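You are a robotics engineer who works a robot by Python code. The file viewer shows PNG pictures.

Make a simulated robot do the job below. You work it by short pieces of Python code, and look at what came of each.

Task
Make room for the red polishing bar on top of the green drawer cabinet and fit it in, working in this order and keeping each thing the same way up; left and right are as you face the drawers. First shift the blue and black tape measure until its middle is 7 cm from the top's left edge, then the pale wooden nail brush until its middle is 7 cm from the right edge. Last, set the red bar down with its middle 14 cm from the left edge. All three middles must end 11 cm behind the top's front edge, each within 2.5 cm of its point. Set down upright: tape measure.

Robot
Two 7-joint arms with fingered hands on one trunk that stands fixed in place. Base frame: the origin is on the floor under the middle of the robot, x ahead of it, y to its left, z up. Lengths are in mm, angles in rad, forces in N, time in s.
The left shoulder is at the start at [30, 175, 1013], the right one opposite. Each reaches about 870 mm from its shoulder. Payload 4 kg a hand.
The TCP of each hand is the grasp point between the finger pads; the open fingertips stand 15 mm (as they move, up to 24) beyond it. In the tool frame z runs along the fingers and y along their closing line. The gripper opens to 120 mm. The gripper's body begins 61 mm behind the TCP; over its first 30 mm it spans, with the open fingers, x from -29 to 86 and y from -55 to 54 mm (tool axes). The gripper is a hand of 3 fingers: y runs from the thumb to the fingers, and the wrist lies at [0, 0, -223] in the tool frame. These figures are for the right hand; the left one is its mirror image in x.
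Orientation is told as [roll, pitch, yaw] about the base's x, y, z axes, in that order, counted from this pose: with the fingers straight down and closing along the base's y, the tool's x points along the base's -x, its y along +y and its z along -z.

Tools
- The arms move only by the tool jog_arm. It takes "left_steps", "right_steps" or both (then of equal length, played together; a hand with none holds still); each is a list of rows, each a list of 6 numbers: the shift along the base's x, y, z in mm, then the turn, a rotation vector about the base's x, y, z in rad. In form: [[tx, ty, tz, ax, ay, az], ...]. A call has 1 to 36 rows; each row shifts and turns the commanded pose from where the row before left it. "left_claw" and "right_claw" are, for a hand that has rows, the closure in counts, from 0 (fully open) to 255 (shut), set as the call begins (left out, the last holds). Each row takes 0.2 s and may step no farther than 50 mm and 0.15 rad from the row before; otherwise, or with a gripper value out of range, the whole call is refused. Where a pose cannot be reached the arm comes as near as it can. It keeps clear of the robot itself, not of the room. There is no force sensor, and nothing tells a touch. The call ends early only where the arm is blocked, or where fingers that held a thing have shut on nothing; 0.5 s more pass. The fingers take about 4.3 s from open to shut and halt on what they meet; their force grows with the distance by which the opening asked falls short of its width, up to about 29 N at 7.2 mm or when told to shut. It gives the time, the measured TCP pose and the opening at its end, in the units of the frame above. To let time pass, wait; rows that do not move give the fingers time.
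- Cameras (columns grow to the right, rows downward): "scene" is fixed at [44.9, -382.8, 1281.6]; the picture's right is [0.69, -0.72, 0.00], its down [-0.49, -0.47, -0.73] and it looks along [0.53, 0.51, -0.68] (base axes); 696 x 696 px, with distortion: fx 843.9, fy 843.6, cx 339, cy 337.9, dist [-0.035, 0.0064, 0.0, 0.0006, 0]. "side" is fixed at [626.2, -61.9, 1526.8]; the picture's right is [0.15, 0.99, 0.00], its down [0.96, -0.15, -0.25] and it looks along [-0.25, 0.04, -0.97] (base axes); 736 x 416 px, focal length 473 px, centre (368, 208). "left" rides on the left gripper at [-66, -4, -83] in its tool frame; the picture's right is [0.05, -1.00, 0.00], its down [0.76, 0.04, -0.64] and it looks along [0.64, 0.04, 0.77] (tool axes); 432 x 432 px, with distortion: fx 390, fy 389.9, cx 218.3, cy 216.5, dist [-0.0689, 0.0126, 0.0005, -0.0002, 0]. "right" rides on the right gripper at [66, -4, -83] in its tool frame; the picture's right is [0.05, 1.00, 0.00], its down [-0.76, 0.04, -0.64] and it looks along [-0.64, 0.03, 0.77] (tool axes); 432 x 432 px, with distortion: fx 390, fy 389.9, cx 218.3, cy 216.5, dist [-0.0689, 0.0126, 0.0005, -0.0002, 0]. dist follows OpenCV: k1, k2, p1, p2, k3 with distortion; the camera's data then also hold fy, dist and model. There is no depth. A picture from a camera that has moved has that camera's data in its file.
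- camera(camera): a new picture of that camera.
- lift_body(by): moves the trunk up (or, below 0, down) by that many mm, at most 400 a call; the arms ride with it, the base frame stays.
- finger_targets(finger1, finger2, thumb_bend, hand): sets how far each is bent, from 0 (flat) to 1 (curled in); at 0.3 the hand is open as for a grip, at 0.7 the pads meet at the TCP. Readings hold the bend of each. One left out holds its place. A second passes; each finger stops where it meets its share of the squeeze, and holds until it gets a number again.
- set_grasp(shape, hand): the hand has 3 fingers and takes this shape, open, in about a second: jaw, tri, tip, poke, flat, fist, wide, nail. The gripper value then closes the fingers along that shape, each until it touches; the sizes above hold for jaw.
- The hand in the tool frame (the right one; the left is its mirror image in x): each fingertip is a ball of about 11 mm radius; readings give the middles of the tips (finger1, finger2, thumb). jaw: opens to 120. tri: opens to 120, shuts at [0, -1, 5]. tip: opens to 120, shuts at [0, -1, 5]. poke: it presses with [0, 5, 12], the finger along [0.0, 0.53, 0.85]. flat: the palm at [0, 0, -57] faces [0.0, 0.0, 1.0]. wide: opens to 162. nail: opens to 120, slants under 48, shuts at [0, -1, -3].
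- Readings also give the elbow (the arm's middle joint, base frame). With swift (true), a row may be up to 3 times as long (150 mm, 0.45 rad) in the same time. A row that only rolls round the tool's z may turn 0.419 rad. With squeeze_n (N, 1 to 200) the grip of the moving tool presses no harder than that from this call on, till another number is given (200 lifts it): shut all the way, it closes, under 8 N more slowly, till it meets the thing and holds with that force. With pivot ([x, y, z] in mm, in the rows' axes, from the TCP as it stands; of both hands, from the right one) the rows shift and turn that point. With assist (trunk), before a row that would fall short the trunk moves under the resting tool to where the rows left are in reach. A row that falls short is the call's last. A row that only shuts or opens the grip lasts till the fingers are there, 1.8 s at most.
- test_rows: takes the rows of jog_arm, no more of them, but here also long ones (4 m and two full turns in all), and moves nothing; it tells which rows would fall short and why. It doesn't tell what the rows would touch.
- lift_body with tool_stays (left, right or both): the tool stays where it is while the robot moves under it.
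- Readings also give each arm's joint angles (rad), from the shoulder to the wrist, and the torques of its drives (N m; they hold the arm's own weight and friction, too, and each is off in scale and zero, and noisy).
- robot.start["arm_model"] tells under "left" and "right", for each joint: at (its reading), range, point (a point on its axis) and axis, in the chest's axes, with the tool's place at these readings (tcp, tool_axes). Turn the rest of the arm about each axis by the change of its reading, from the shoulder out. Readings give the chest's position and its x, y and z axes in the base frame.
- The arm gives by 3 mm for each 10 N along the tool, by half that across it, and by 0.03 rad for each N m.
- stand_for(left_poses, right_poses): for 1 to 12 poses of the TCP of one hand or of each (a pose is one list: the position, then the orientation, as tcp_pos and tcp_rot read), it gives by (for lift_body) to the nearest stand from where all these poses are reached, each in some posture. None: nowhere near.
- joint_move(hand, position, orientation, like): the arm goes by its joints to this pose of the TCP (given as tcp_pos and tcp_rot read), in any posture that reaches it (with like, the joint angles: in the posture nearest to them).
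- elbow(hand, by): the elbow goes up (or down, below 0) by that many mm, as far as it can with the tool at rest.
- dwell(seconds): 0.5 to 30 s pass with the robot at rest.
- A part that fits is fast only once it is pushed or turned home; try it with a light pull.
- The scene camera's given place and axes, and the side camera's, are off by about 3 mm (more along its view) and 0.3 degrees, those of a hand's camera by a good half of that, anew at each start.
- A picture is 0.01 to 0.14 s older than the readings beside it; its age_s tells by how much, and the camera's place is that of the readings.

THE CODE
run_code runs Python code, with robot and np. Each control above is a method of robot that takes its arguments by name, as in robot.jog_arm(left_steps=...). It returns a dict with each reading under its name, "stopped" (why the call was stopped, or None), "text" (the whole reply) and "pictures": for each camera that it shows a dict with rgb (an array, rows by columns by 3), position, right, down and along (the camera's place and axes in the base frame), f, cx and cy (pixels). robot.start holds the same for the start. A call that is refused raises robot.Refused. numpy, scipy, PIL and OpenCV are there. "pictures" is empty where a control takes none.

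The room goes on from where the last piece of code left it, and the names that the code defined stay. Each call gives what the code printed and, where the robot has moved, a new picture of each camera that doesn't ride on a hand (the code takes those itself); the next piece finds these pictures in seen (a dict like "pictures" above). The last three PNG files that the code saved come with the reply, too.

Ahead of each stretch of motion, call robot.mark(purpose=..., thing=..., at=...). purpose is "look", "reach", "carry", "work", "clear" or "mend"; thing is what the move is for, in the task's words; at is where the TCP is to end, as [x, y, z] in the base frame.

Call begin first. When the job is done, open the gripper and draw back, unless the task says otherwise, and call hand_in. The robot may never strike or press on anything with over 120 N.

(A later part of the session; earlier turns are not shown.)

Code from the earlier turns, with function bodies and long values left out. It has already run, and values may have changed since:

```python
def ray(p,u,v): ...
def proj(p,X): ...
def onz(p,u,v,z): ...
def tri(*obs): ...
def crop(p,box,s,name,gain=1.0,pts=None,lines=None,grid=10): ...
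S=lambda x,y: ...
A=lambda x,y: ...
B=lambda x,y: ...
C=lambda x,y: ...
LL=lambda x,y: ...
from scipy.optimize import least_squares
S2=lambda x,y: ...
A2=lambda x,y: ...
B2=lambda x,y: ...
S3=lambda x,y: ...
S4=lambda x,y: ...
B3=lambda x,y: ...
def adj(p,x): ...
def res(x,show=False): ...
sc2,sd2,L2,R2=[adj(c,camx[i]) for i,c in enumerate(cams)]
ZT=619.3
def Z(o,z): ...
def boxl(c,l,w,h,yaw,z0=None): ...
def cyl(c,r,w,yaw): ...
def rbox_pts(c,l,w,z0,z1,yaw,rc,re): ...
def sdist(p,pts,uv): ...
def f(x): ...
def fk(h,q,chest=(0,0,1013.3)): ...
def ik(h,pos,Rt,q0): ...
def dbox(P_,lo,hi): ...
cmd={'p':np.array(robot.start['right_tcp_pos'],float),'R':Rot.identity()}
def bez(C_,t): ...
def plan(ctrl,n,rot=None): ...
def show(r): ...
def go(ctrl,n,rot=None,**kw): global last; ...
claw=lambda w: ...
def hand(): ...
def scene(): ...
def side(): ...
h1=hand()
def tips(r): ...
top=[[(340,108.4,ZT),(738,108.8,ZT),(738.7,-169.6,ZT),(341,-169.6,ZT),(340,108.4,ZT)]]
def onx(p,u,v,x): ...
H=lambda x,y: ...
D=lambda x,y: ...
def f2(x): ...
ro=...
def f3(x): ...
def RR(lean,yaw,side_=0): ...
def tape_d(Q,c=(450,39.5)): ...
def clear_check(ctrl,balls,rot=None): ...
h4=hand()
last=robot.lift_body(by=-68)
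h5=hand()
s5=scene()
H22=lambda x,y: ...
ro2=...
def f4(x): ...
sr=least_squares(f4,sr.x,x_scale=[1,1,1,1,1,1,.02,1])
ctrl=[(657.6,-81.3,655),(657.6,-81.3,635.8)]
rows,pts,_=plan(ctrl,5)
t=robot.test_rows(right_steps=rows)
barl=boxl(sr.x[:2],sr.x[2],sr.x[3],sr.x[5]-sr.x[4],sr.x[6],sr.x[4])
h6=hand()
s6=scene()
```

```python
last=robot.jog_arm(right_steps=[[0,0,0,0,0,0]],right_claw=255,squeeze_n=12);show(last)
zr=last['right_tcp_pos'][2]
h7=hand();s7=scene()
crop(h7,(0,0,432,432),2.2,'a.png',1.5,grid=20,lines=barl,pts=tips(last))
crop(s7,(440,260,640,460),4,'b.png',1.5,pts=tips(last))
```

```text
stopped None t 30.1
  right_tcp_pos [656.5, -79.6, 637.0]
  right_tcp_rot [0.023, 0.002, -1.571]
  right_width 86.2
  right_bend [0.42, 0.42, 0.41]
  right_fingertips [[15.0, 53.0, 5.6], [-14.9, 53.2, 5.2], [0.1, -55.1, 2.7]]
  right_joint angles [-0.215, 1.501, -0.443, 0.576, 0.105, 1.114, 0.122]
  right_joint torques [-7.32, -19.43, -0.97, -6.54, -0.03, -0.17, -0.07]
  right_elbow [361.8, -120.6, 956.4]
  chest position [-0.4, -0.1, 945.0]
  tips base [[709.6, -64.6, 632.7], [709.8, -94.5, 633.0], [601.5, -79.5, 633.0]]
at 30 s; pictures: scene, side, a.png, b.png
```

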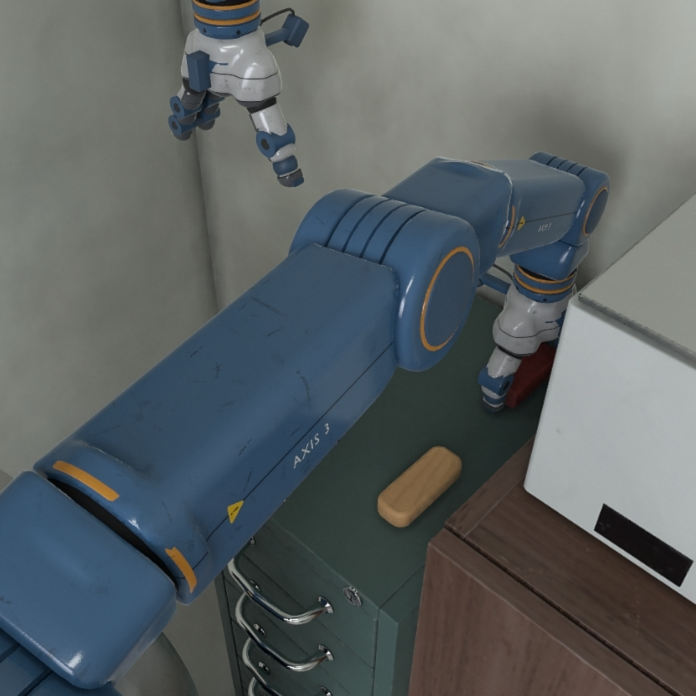

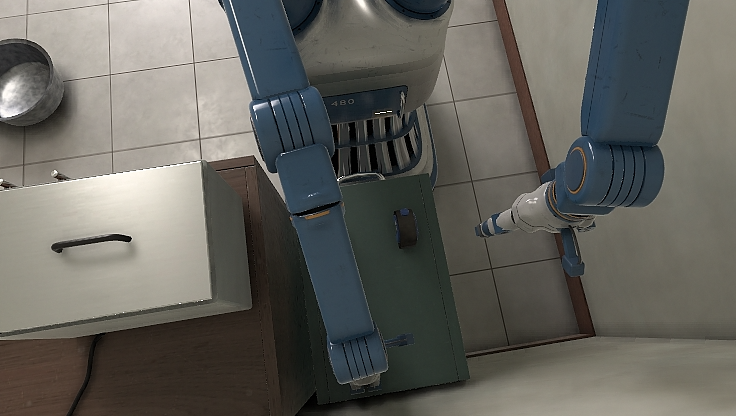

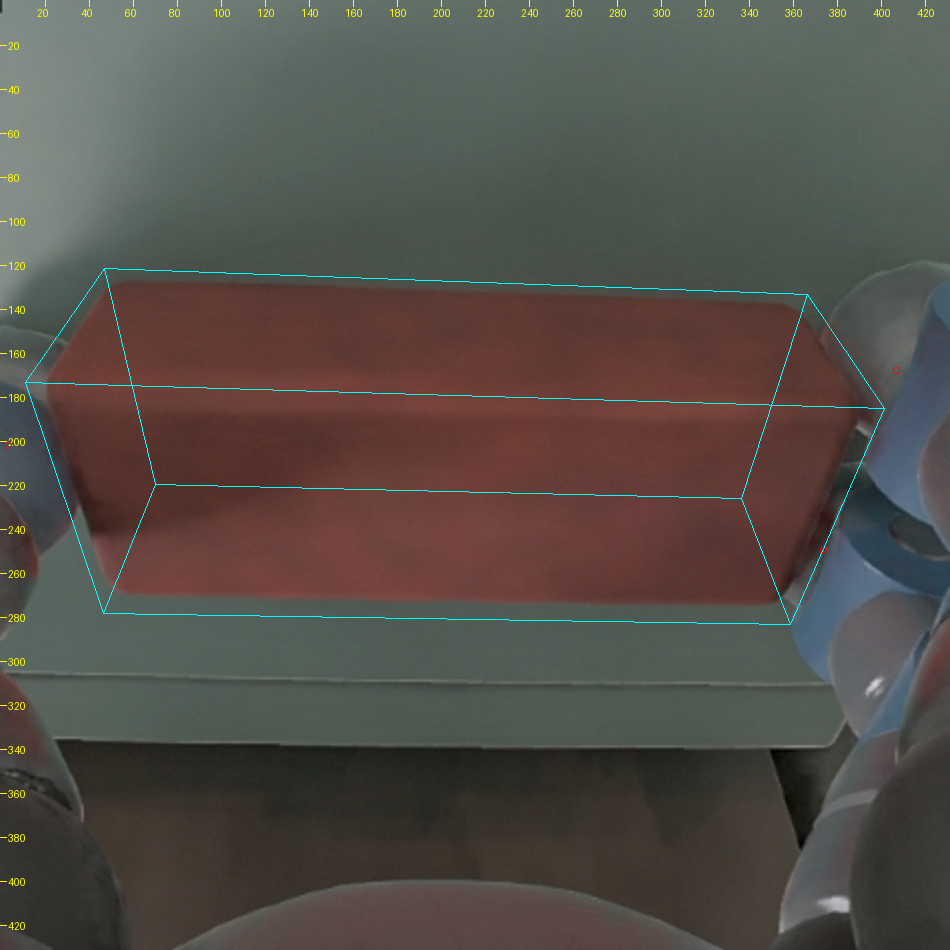

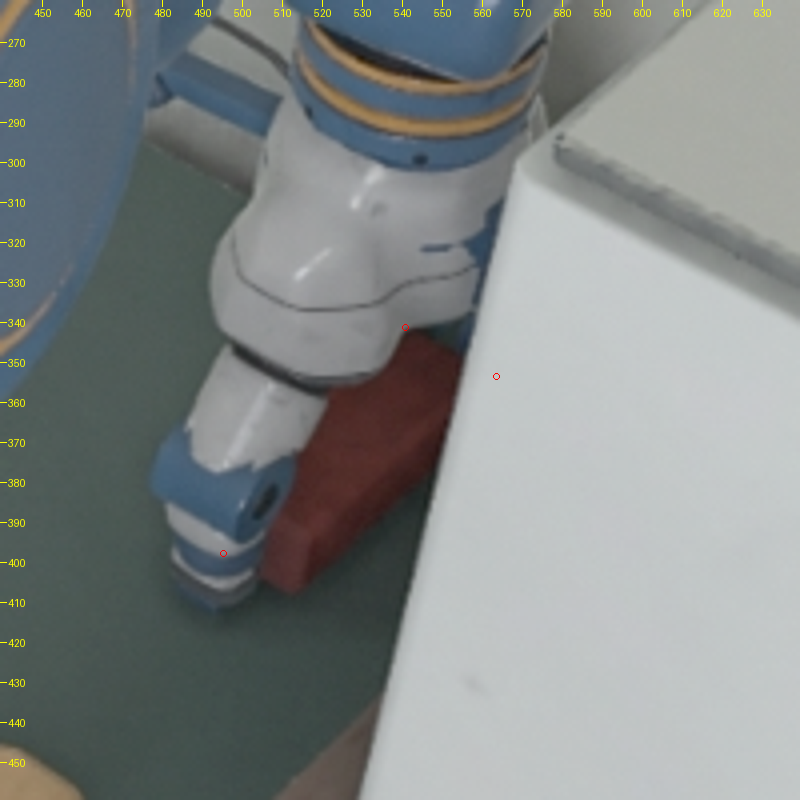

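```python
ballsb=[(15,53,5,12),(-15,53,5,12),(0,-55,3,13),(15,58,-8,15),(-15,58,-8,15),(15,58,-28,16),(-15,58,-28,16),(0,-58,-32,19),(70,-4,-86,20)]+[(sx*13,y_,14,5) for sx in(-1,1) for y_ in(-41,0,41)]+[(0,y_,-88,32) for y_ in(-25,25)]
ctrl=[(652,-80,690),(610,-28,690),(452,-31.5,705),(450.5,-31.5,646)]
c=clear_check(ctrl,ballsb)
rows,pts,_=plan(ctrl,16);print(pts.round(0))
t=robot.test_rows(right_steps=rows);print(t['text'])
if 'fall short' not in t['text'] and min(c[:2])>10:
    robot.mark(purpose='carry',thing='red polishing bar',at=[450.5,-31.5,637])
    go(ctrl,16)
h8=hand();s8=scene();d8=side()
crop(h8,(0,0,432,432),2.2,'a.png',1.5,grid=20)
crop(s8,(240,300,500,560),4,'b.png',1.5,pts=tips(last))
```

```text
clear tape/brush/bar [np.float64(21.1), np.float64(20.5), np.float64(-6.9)]
[[658. -81. 636.]
 [657. -81. 638.]
 [656. -80. 645.]
 [652. -78. 656.]
 [643. -71. 668.]
 [628. -64. 677.]
 [608. -55. 683.]
 [585. -48. 687.]
 [561. -42. 688.]
 [536. -38. 688.]
 [512. -35. 685.]
 [491. -33. 681.]
 [472. -32. 674.]
 [459. -32. 665.]
 [452. -31. 656.]
 [451. -31. 648.]
 [450. -32. 646.]]
every row is in reach
right fingertips at the last pose, as now bent (base frame): [[503.0, -15.0, 643.0], [503.0, -45.0, 643.0], [395.0, -30.0, 642.0]]
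stopped None t 33.6
  right_tcp_pos [449.0, -29.4, 646.9]
  right_tcp_rot [0.027, 0.001, -1.57]
  right_width 85.2
  right_bend [0.42, 0.42, 0.42]
  right_fingertips [[15.0, 53.0, 5.6], [-14.9, 53.2, 5.2], [0.2, -53.8, 2.9]]
  right_joint angles [-0.607, 1.037, -0.44, 1.843, 0.099, 0.407, 0.257]
  right_joint torques [-5.29, -15.24, -0.9, -4.53, -0.06, 0.03, -0.11]
  right_elbow [286.6, -74.9, 1130.9]
  chest position [-0.2, -0.1, 945.0]
  tips base [[502.1, -14.4, 642.7], [502.3, -44.3, 643.1], [395.3, -29.2, 642.5]]
at 34 s; pictures: scene, side, a.png, b.png
```

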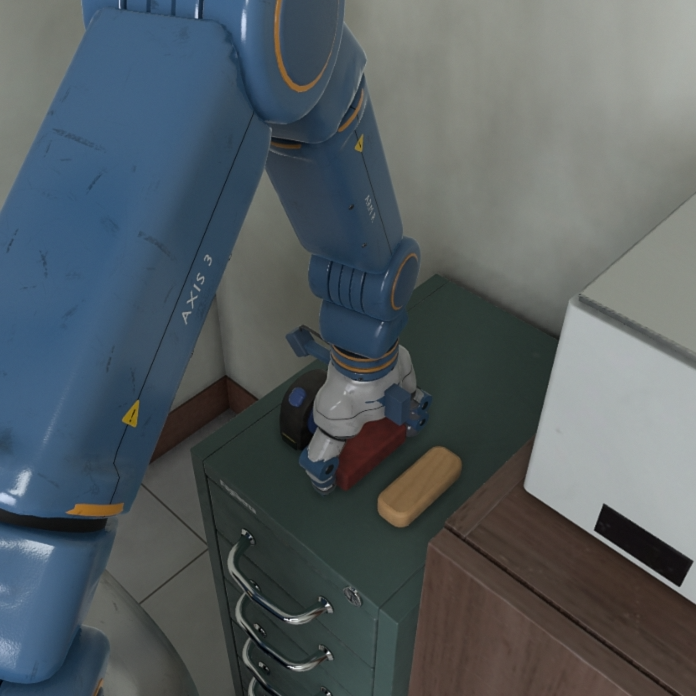

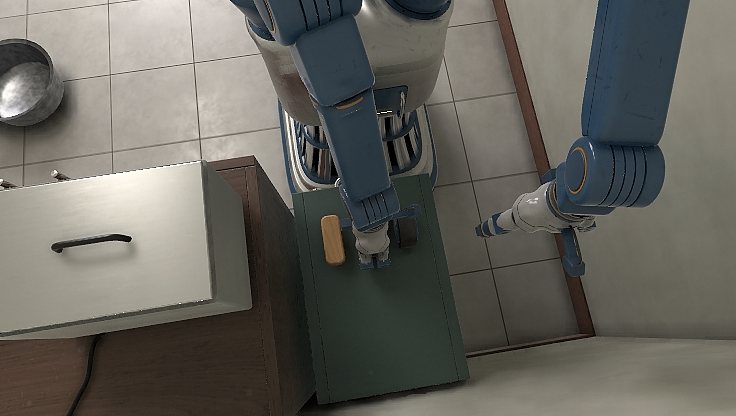

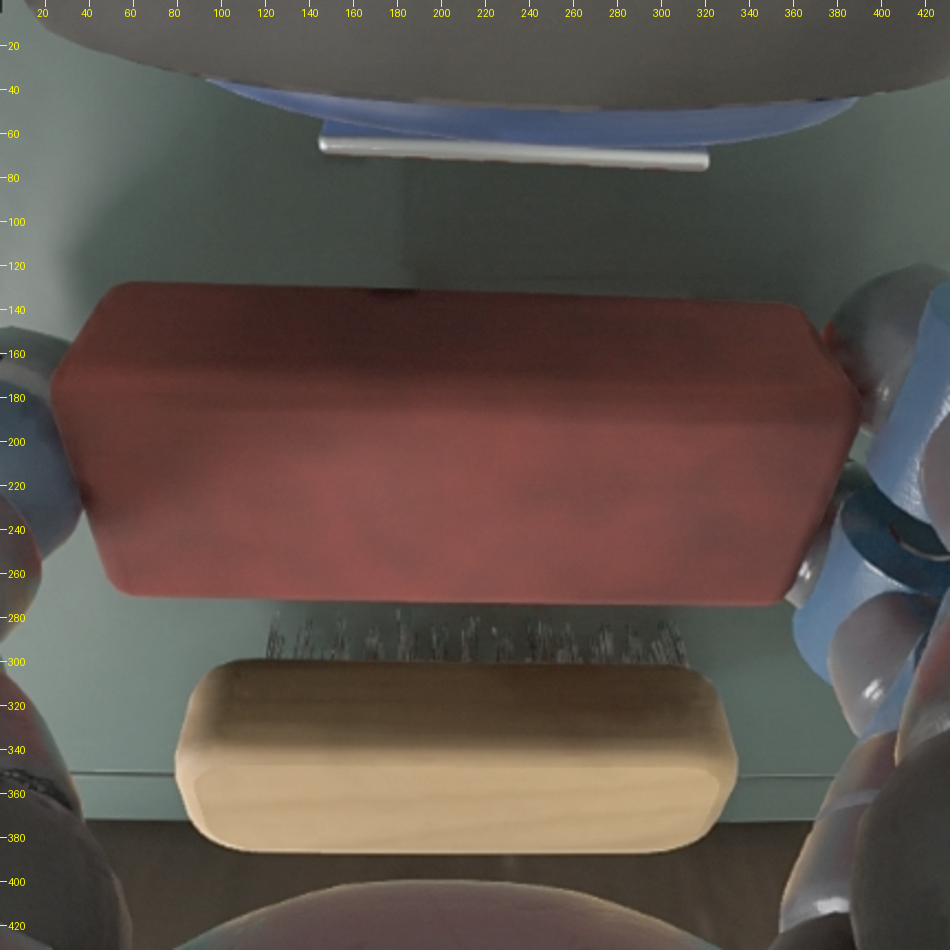

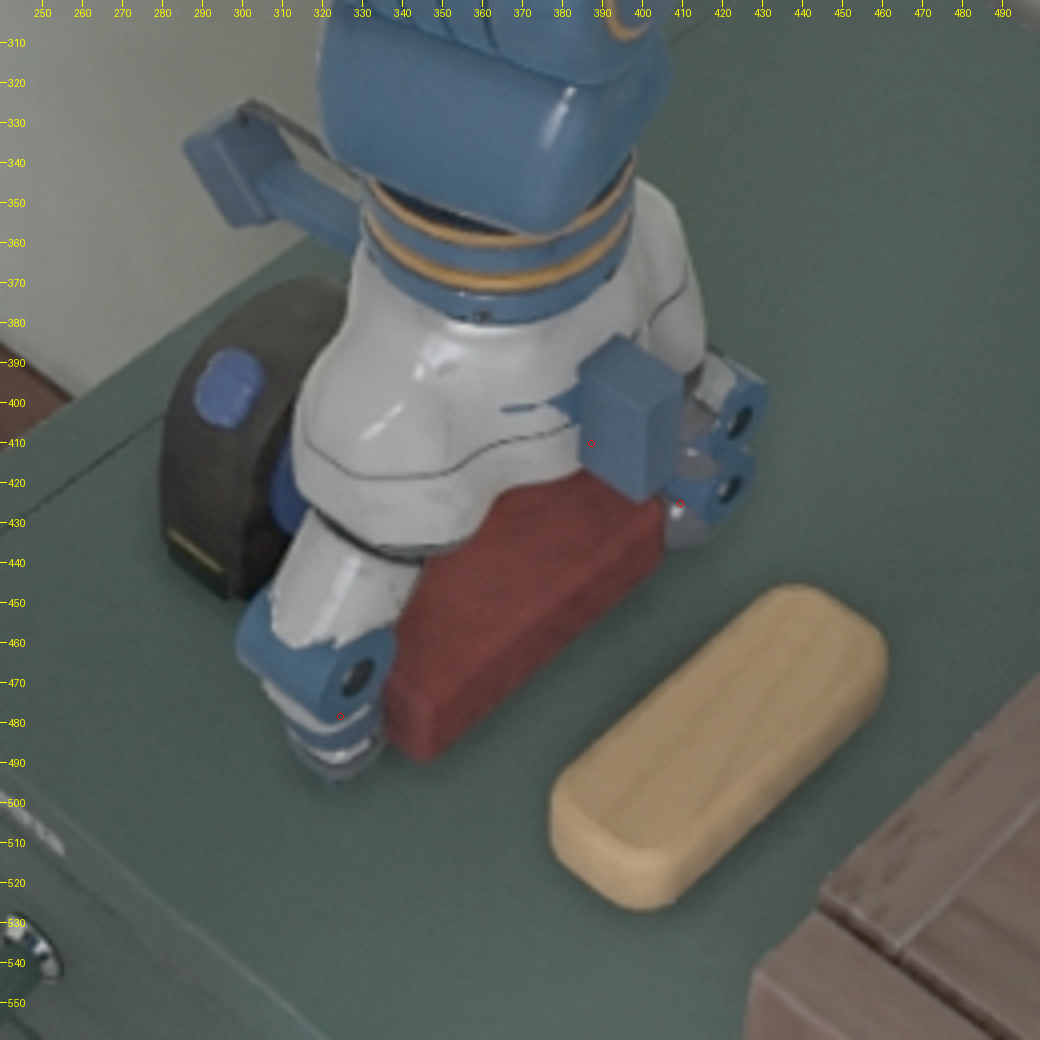

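```python
go([(451.5,-32.7,635.2)],4)
if last['stopped'] is None and last['right_tcp_pos'][2]<638:
    robot.mark(purpose='clear',thing='red polishing bar',at=[450.5,-31,637])
    last=robot.jog_arm(right_steps=[[0,0,0,0,0,0]],right_claw=0);show(last)
h9=hand();s9=scene()
crop(h9,(0,0,432,432),1.8,'a.png',1.5,grid=20)
crop(s9,(240,300,500,560),3.5,'b.png',1.5,pts=tips(last))
```

```text
stopped None t 34.7
  right_tcp_pos [450.0, -31.2, 637.3]
  right_tcp_rot [0.023, 0.002, -1.572]
  right_width 85.2
  right_bend [0.42, 0.42, 0.42]
  right_fingertips [[15.0, 53.0, 5.6], [-14.9, 53.2, 5.2], [0.2, -53.8, 2.9]]
  right_joint angles [-0.592, 1.059, -0.433, 1.833, 0.101, 0.394, 0.251]
  right_joint torques [-4.9, -14.36, -0.67, -4.25, -0.06, -0.15, -0.03]
  right_elbow [296.6, -71.7, 1122.8]
  chest position [-0.3, -0.1, 945.0]
  tips base [[503.1, -16.3, 633.0], [503.3, -46.2, 633.3], [396.3, -30.9, 633.2]]
stopped None t 36.2
  right_tcp_pos [450.0, -31.1, 636.0]
  right_tcp_rot [0.024, 0.002, -1.571]
  right_width 118.2
  right_bend [0.3, 0.3, 0.31]
  right_fingertips [[15.0, 71.3, 5.8], [-14.6, 71.0, 5.3], [-0.1, -72.4, 1.5]]
  right_joint angles [-0.59, 1.063, -0.431, 1.833, 0.101, 0.389, 0.251]
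  right_joint torques [-5.34, -15.28, -0.99, -3.68, -0.06, -0.11, 0.01]
  right_elbow [295.5, -72.2, 1126.1]
  chest position [-0.3, -0.1, 945.0]
  tips base [[521.4, -16.1, 631.9], [521.1, -45.7, 632.4], [377.7, -31.2, 632.8]]
at 36 s; pictures: scene, side, a.png, b.png
```

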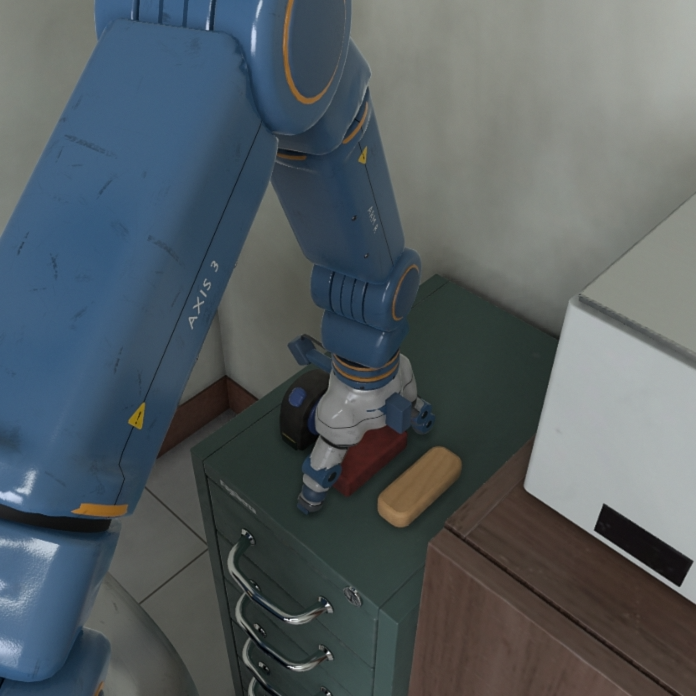

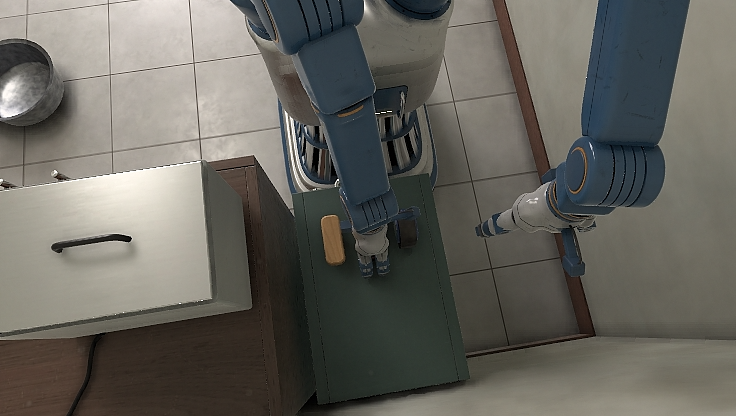

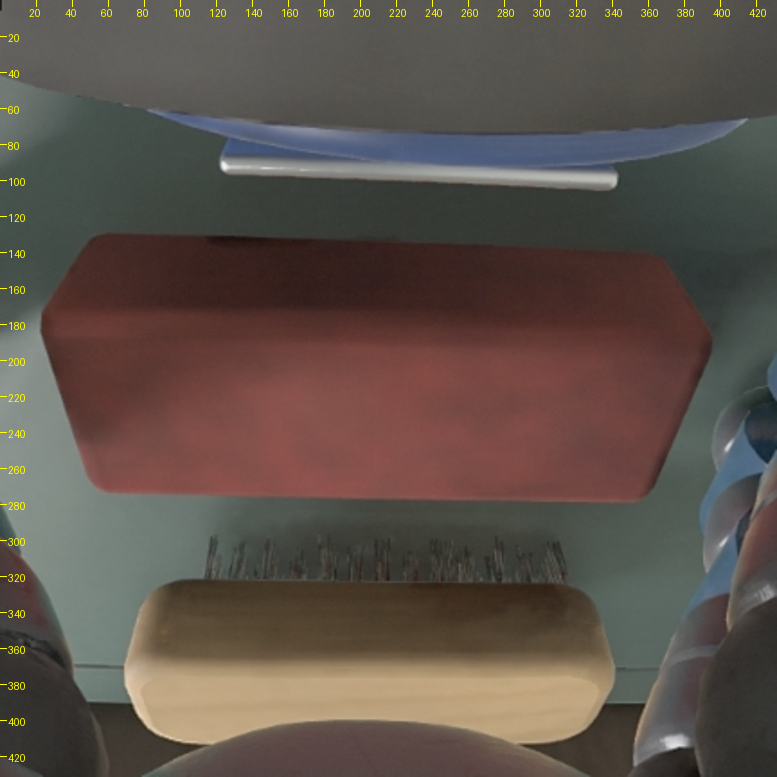

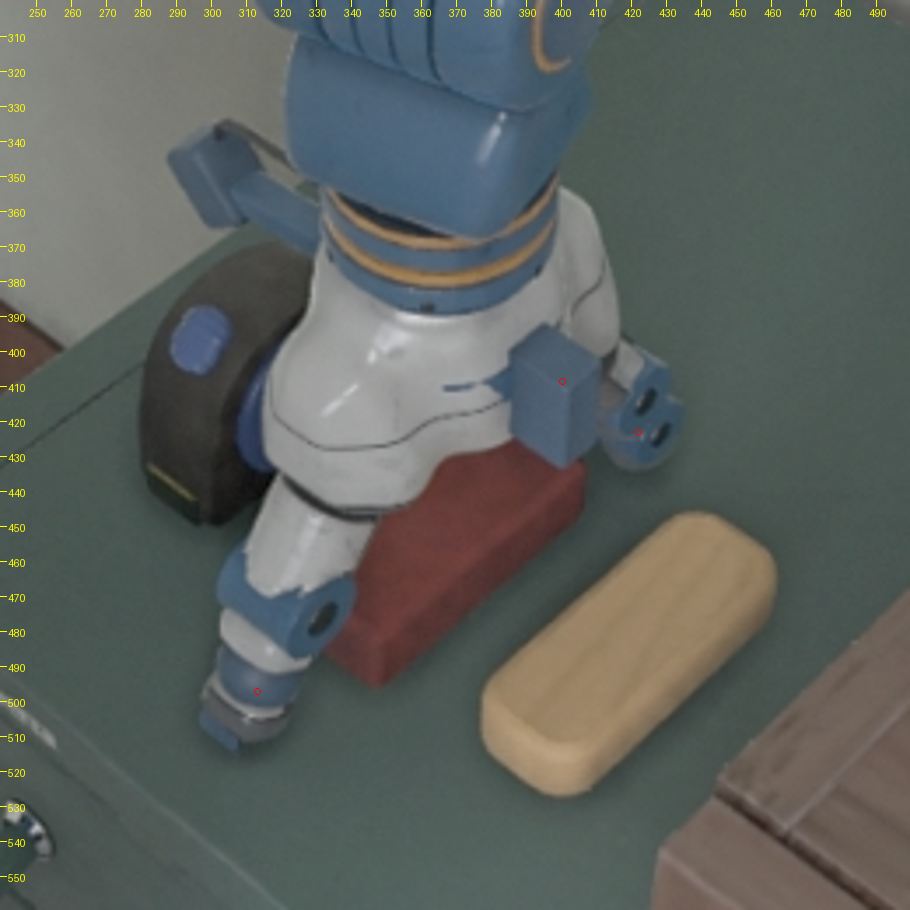

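```python
ctrl=[(451.5,-32.7,720),(451.5,-32.7,780),(400,-70,840)]
rows,pts,_=plan(ctrl,10)
t=robot.test_rows(right_steps=rows);print(t['text'])
if 'fall short' not in t['text']:
    robot.mark(purpose='clear',thing='red polishing bar',at=[400,-70,840])
    go(ctrl,10)
sA=scene();dA=side();hA=hand()
goal=cyl((450,38.5,ZT+35),35,32,0)+boxl((450.4,-31.5),90,35.3,25,0)+boxl((450.7,-99.6),95,36.2,20.5,0,634)+top
crop(sA,(180,330,500,640),3.4,'a.png',1.5,grid=20,lines=goal)
crop(dA,(280,160,460,300),6,'b.png',1.6,grid=20,lines=goal)
```

```text
every row is in reach
right fingertips at the last pose, as now bent (base frame): [[470.0, -54.0, 838.0], [470.0, -84.0, 838.0], [326.0, -69.0, 836.0]]
stopped None t 38.6
  right_tcp_pos [399.4, -69.3, 841.0]
  right_tcp_rot [0.025, 0.001, -1.57]
  right_width 119.7
  right_bend [0.3, 0.3, 0.28]
  right_fingertips [[15.4, 69.8, 5.5], [-14.5, 69.9, 5.0], [-0.3, -71.9, 3.1]]
  right_joint angles [-0.918, 0.501, -0.675, 2.044, -0.052, 0.773, 0.328]
  right_joint torques [-3.32, -8.58, -0.29, -5.61, -0.1, 0.06, -0.05]
  right_elbow [159.1, -145.5, 1250.8]
  chest position [0.3, 1.2, 945.0]
  tips base [[469.3, -53.8, 837.3], [469.4, -83.7, 837.7], [327.6, -69.7, 836.1]]
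at 39 s; pictures: scene, side, a.png, b.png
```

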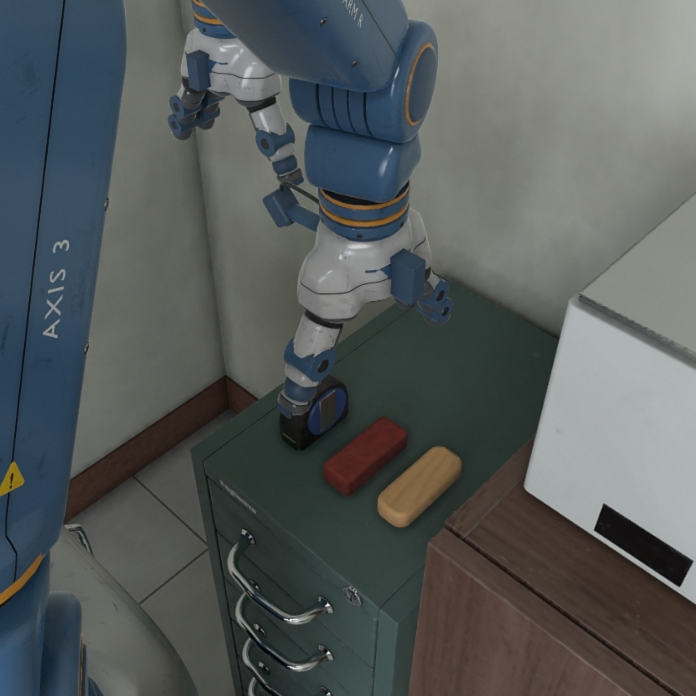

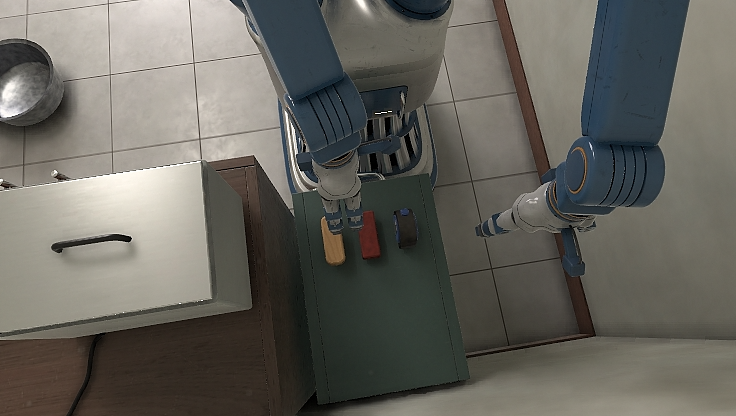

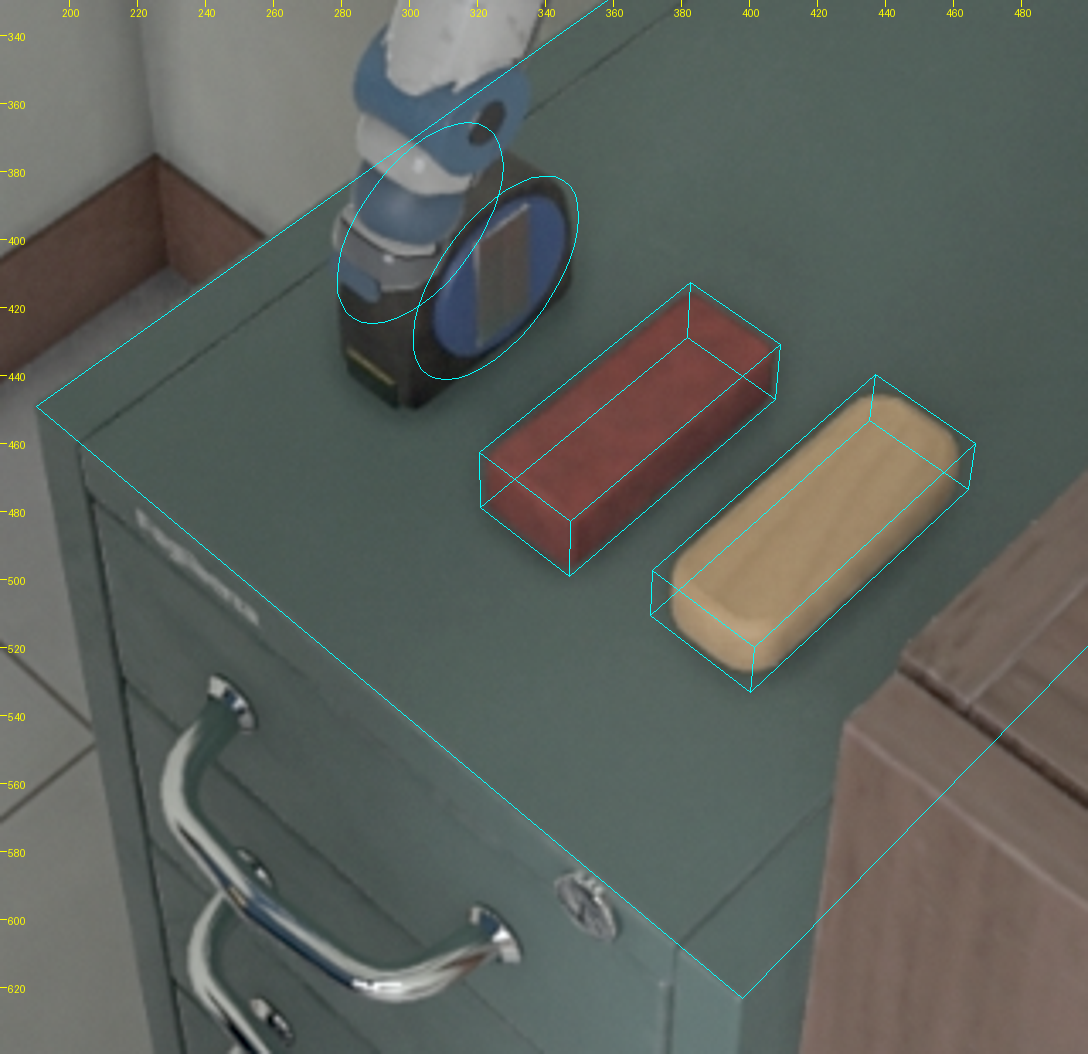

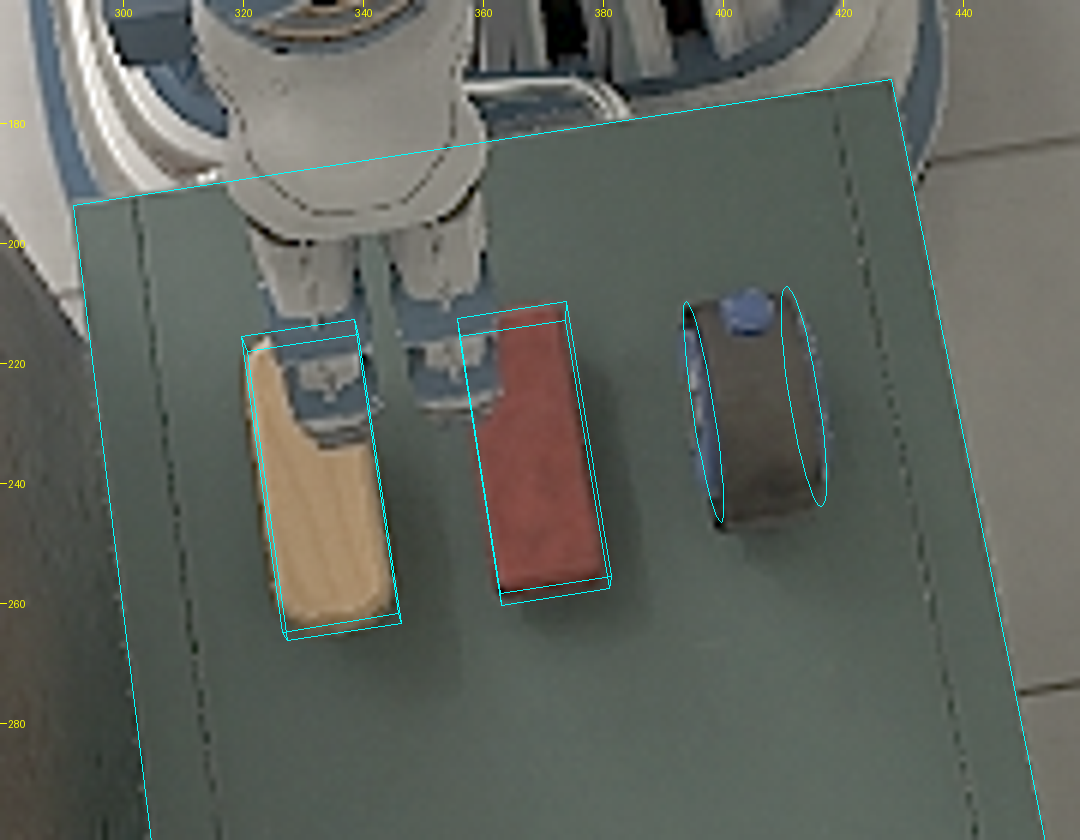

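Request:
hand_in()

```text
Handed in.
```

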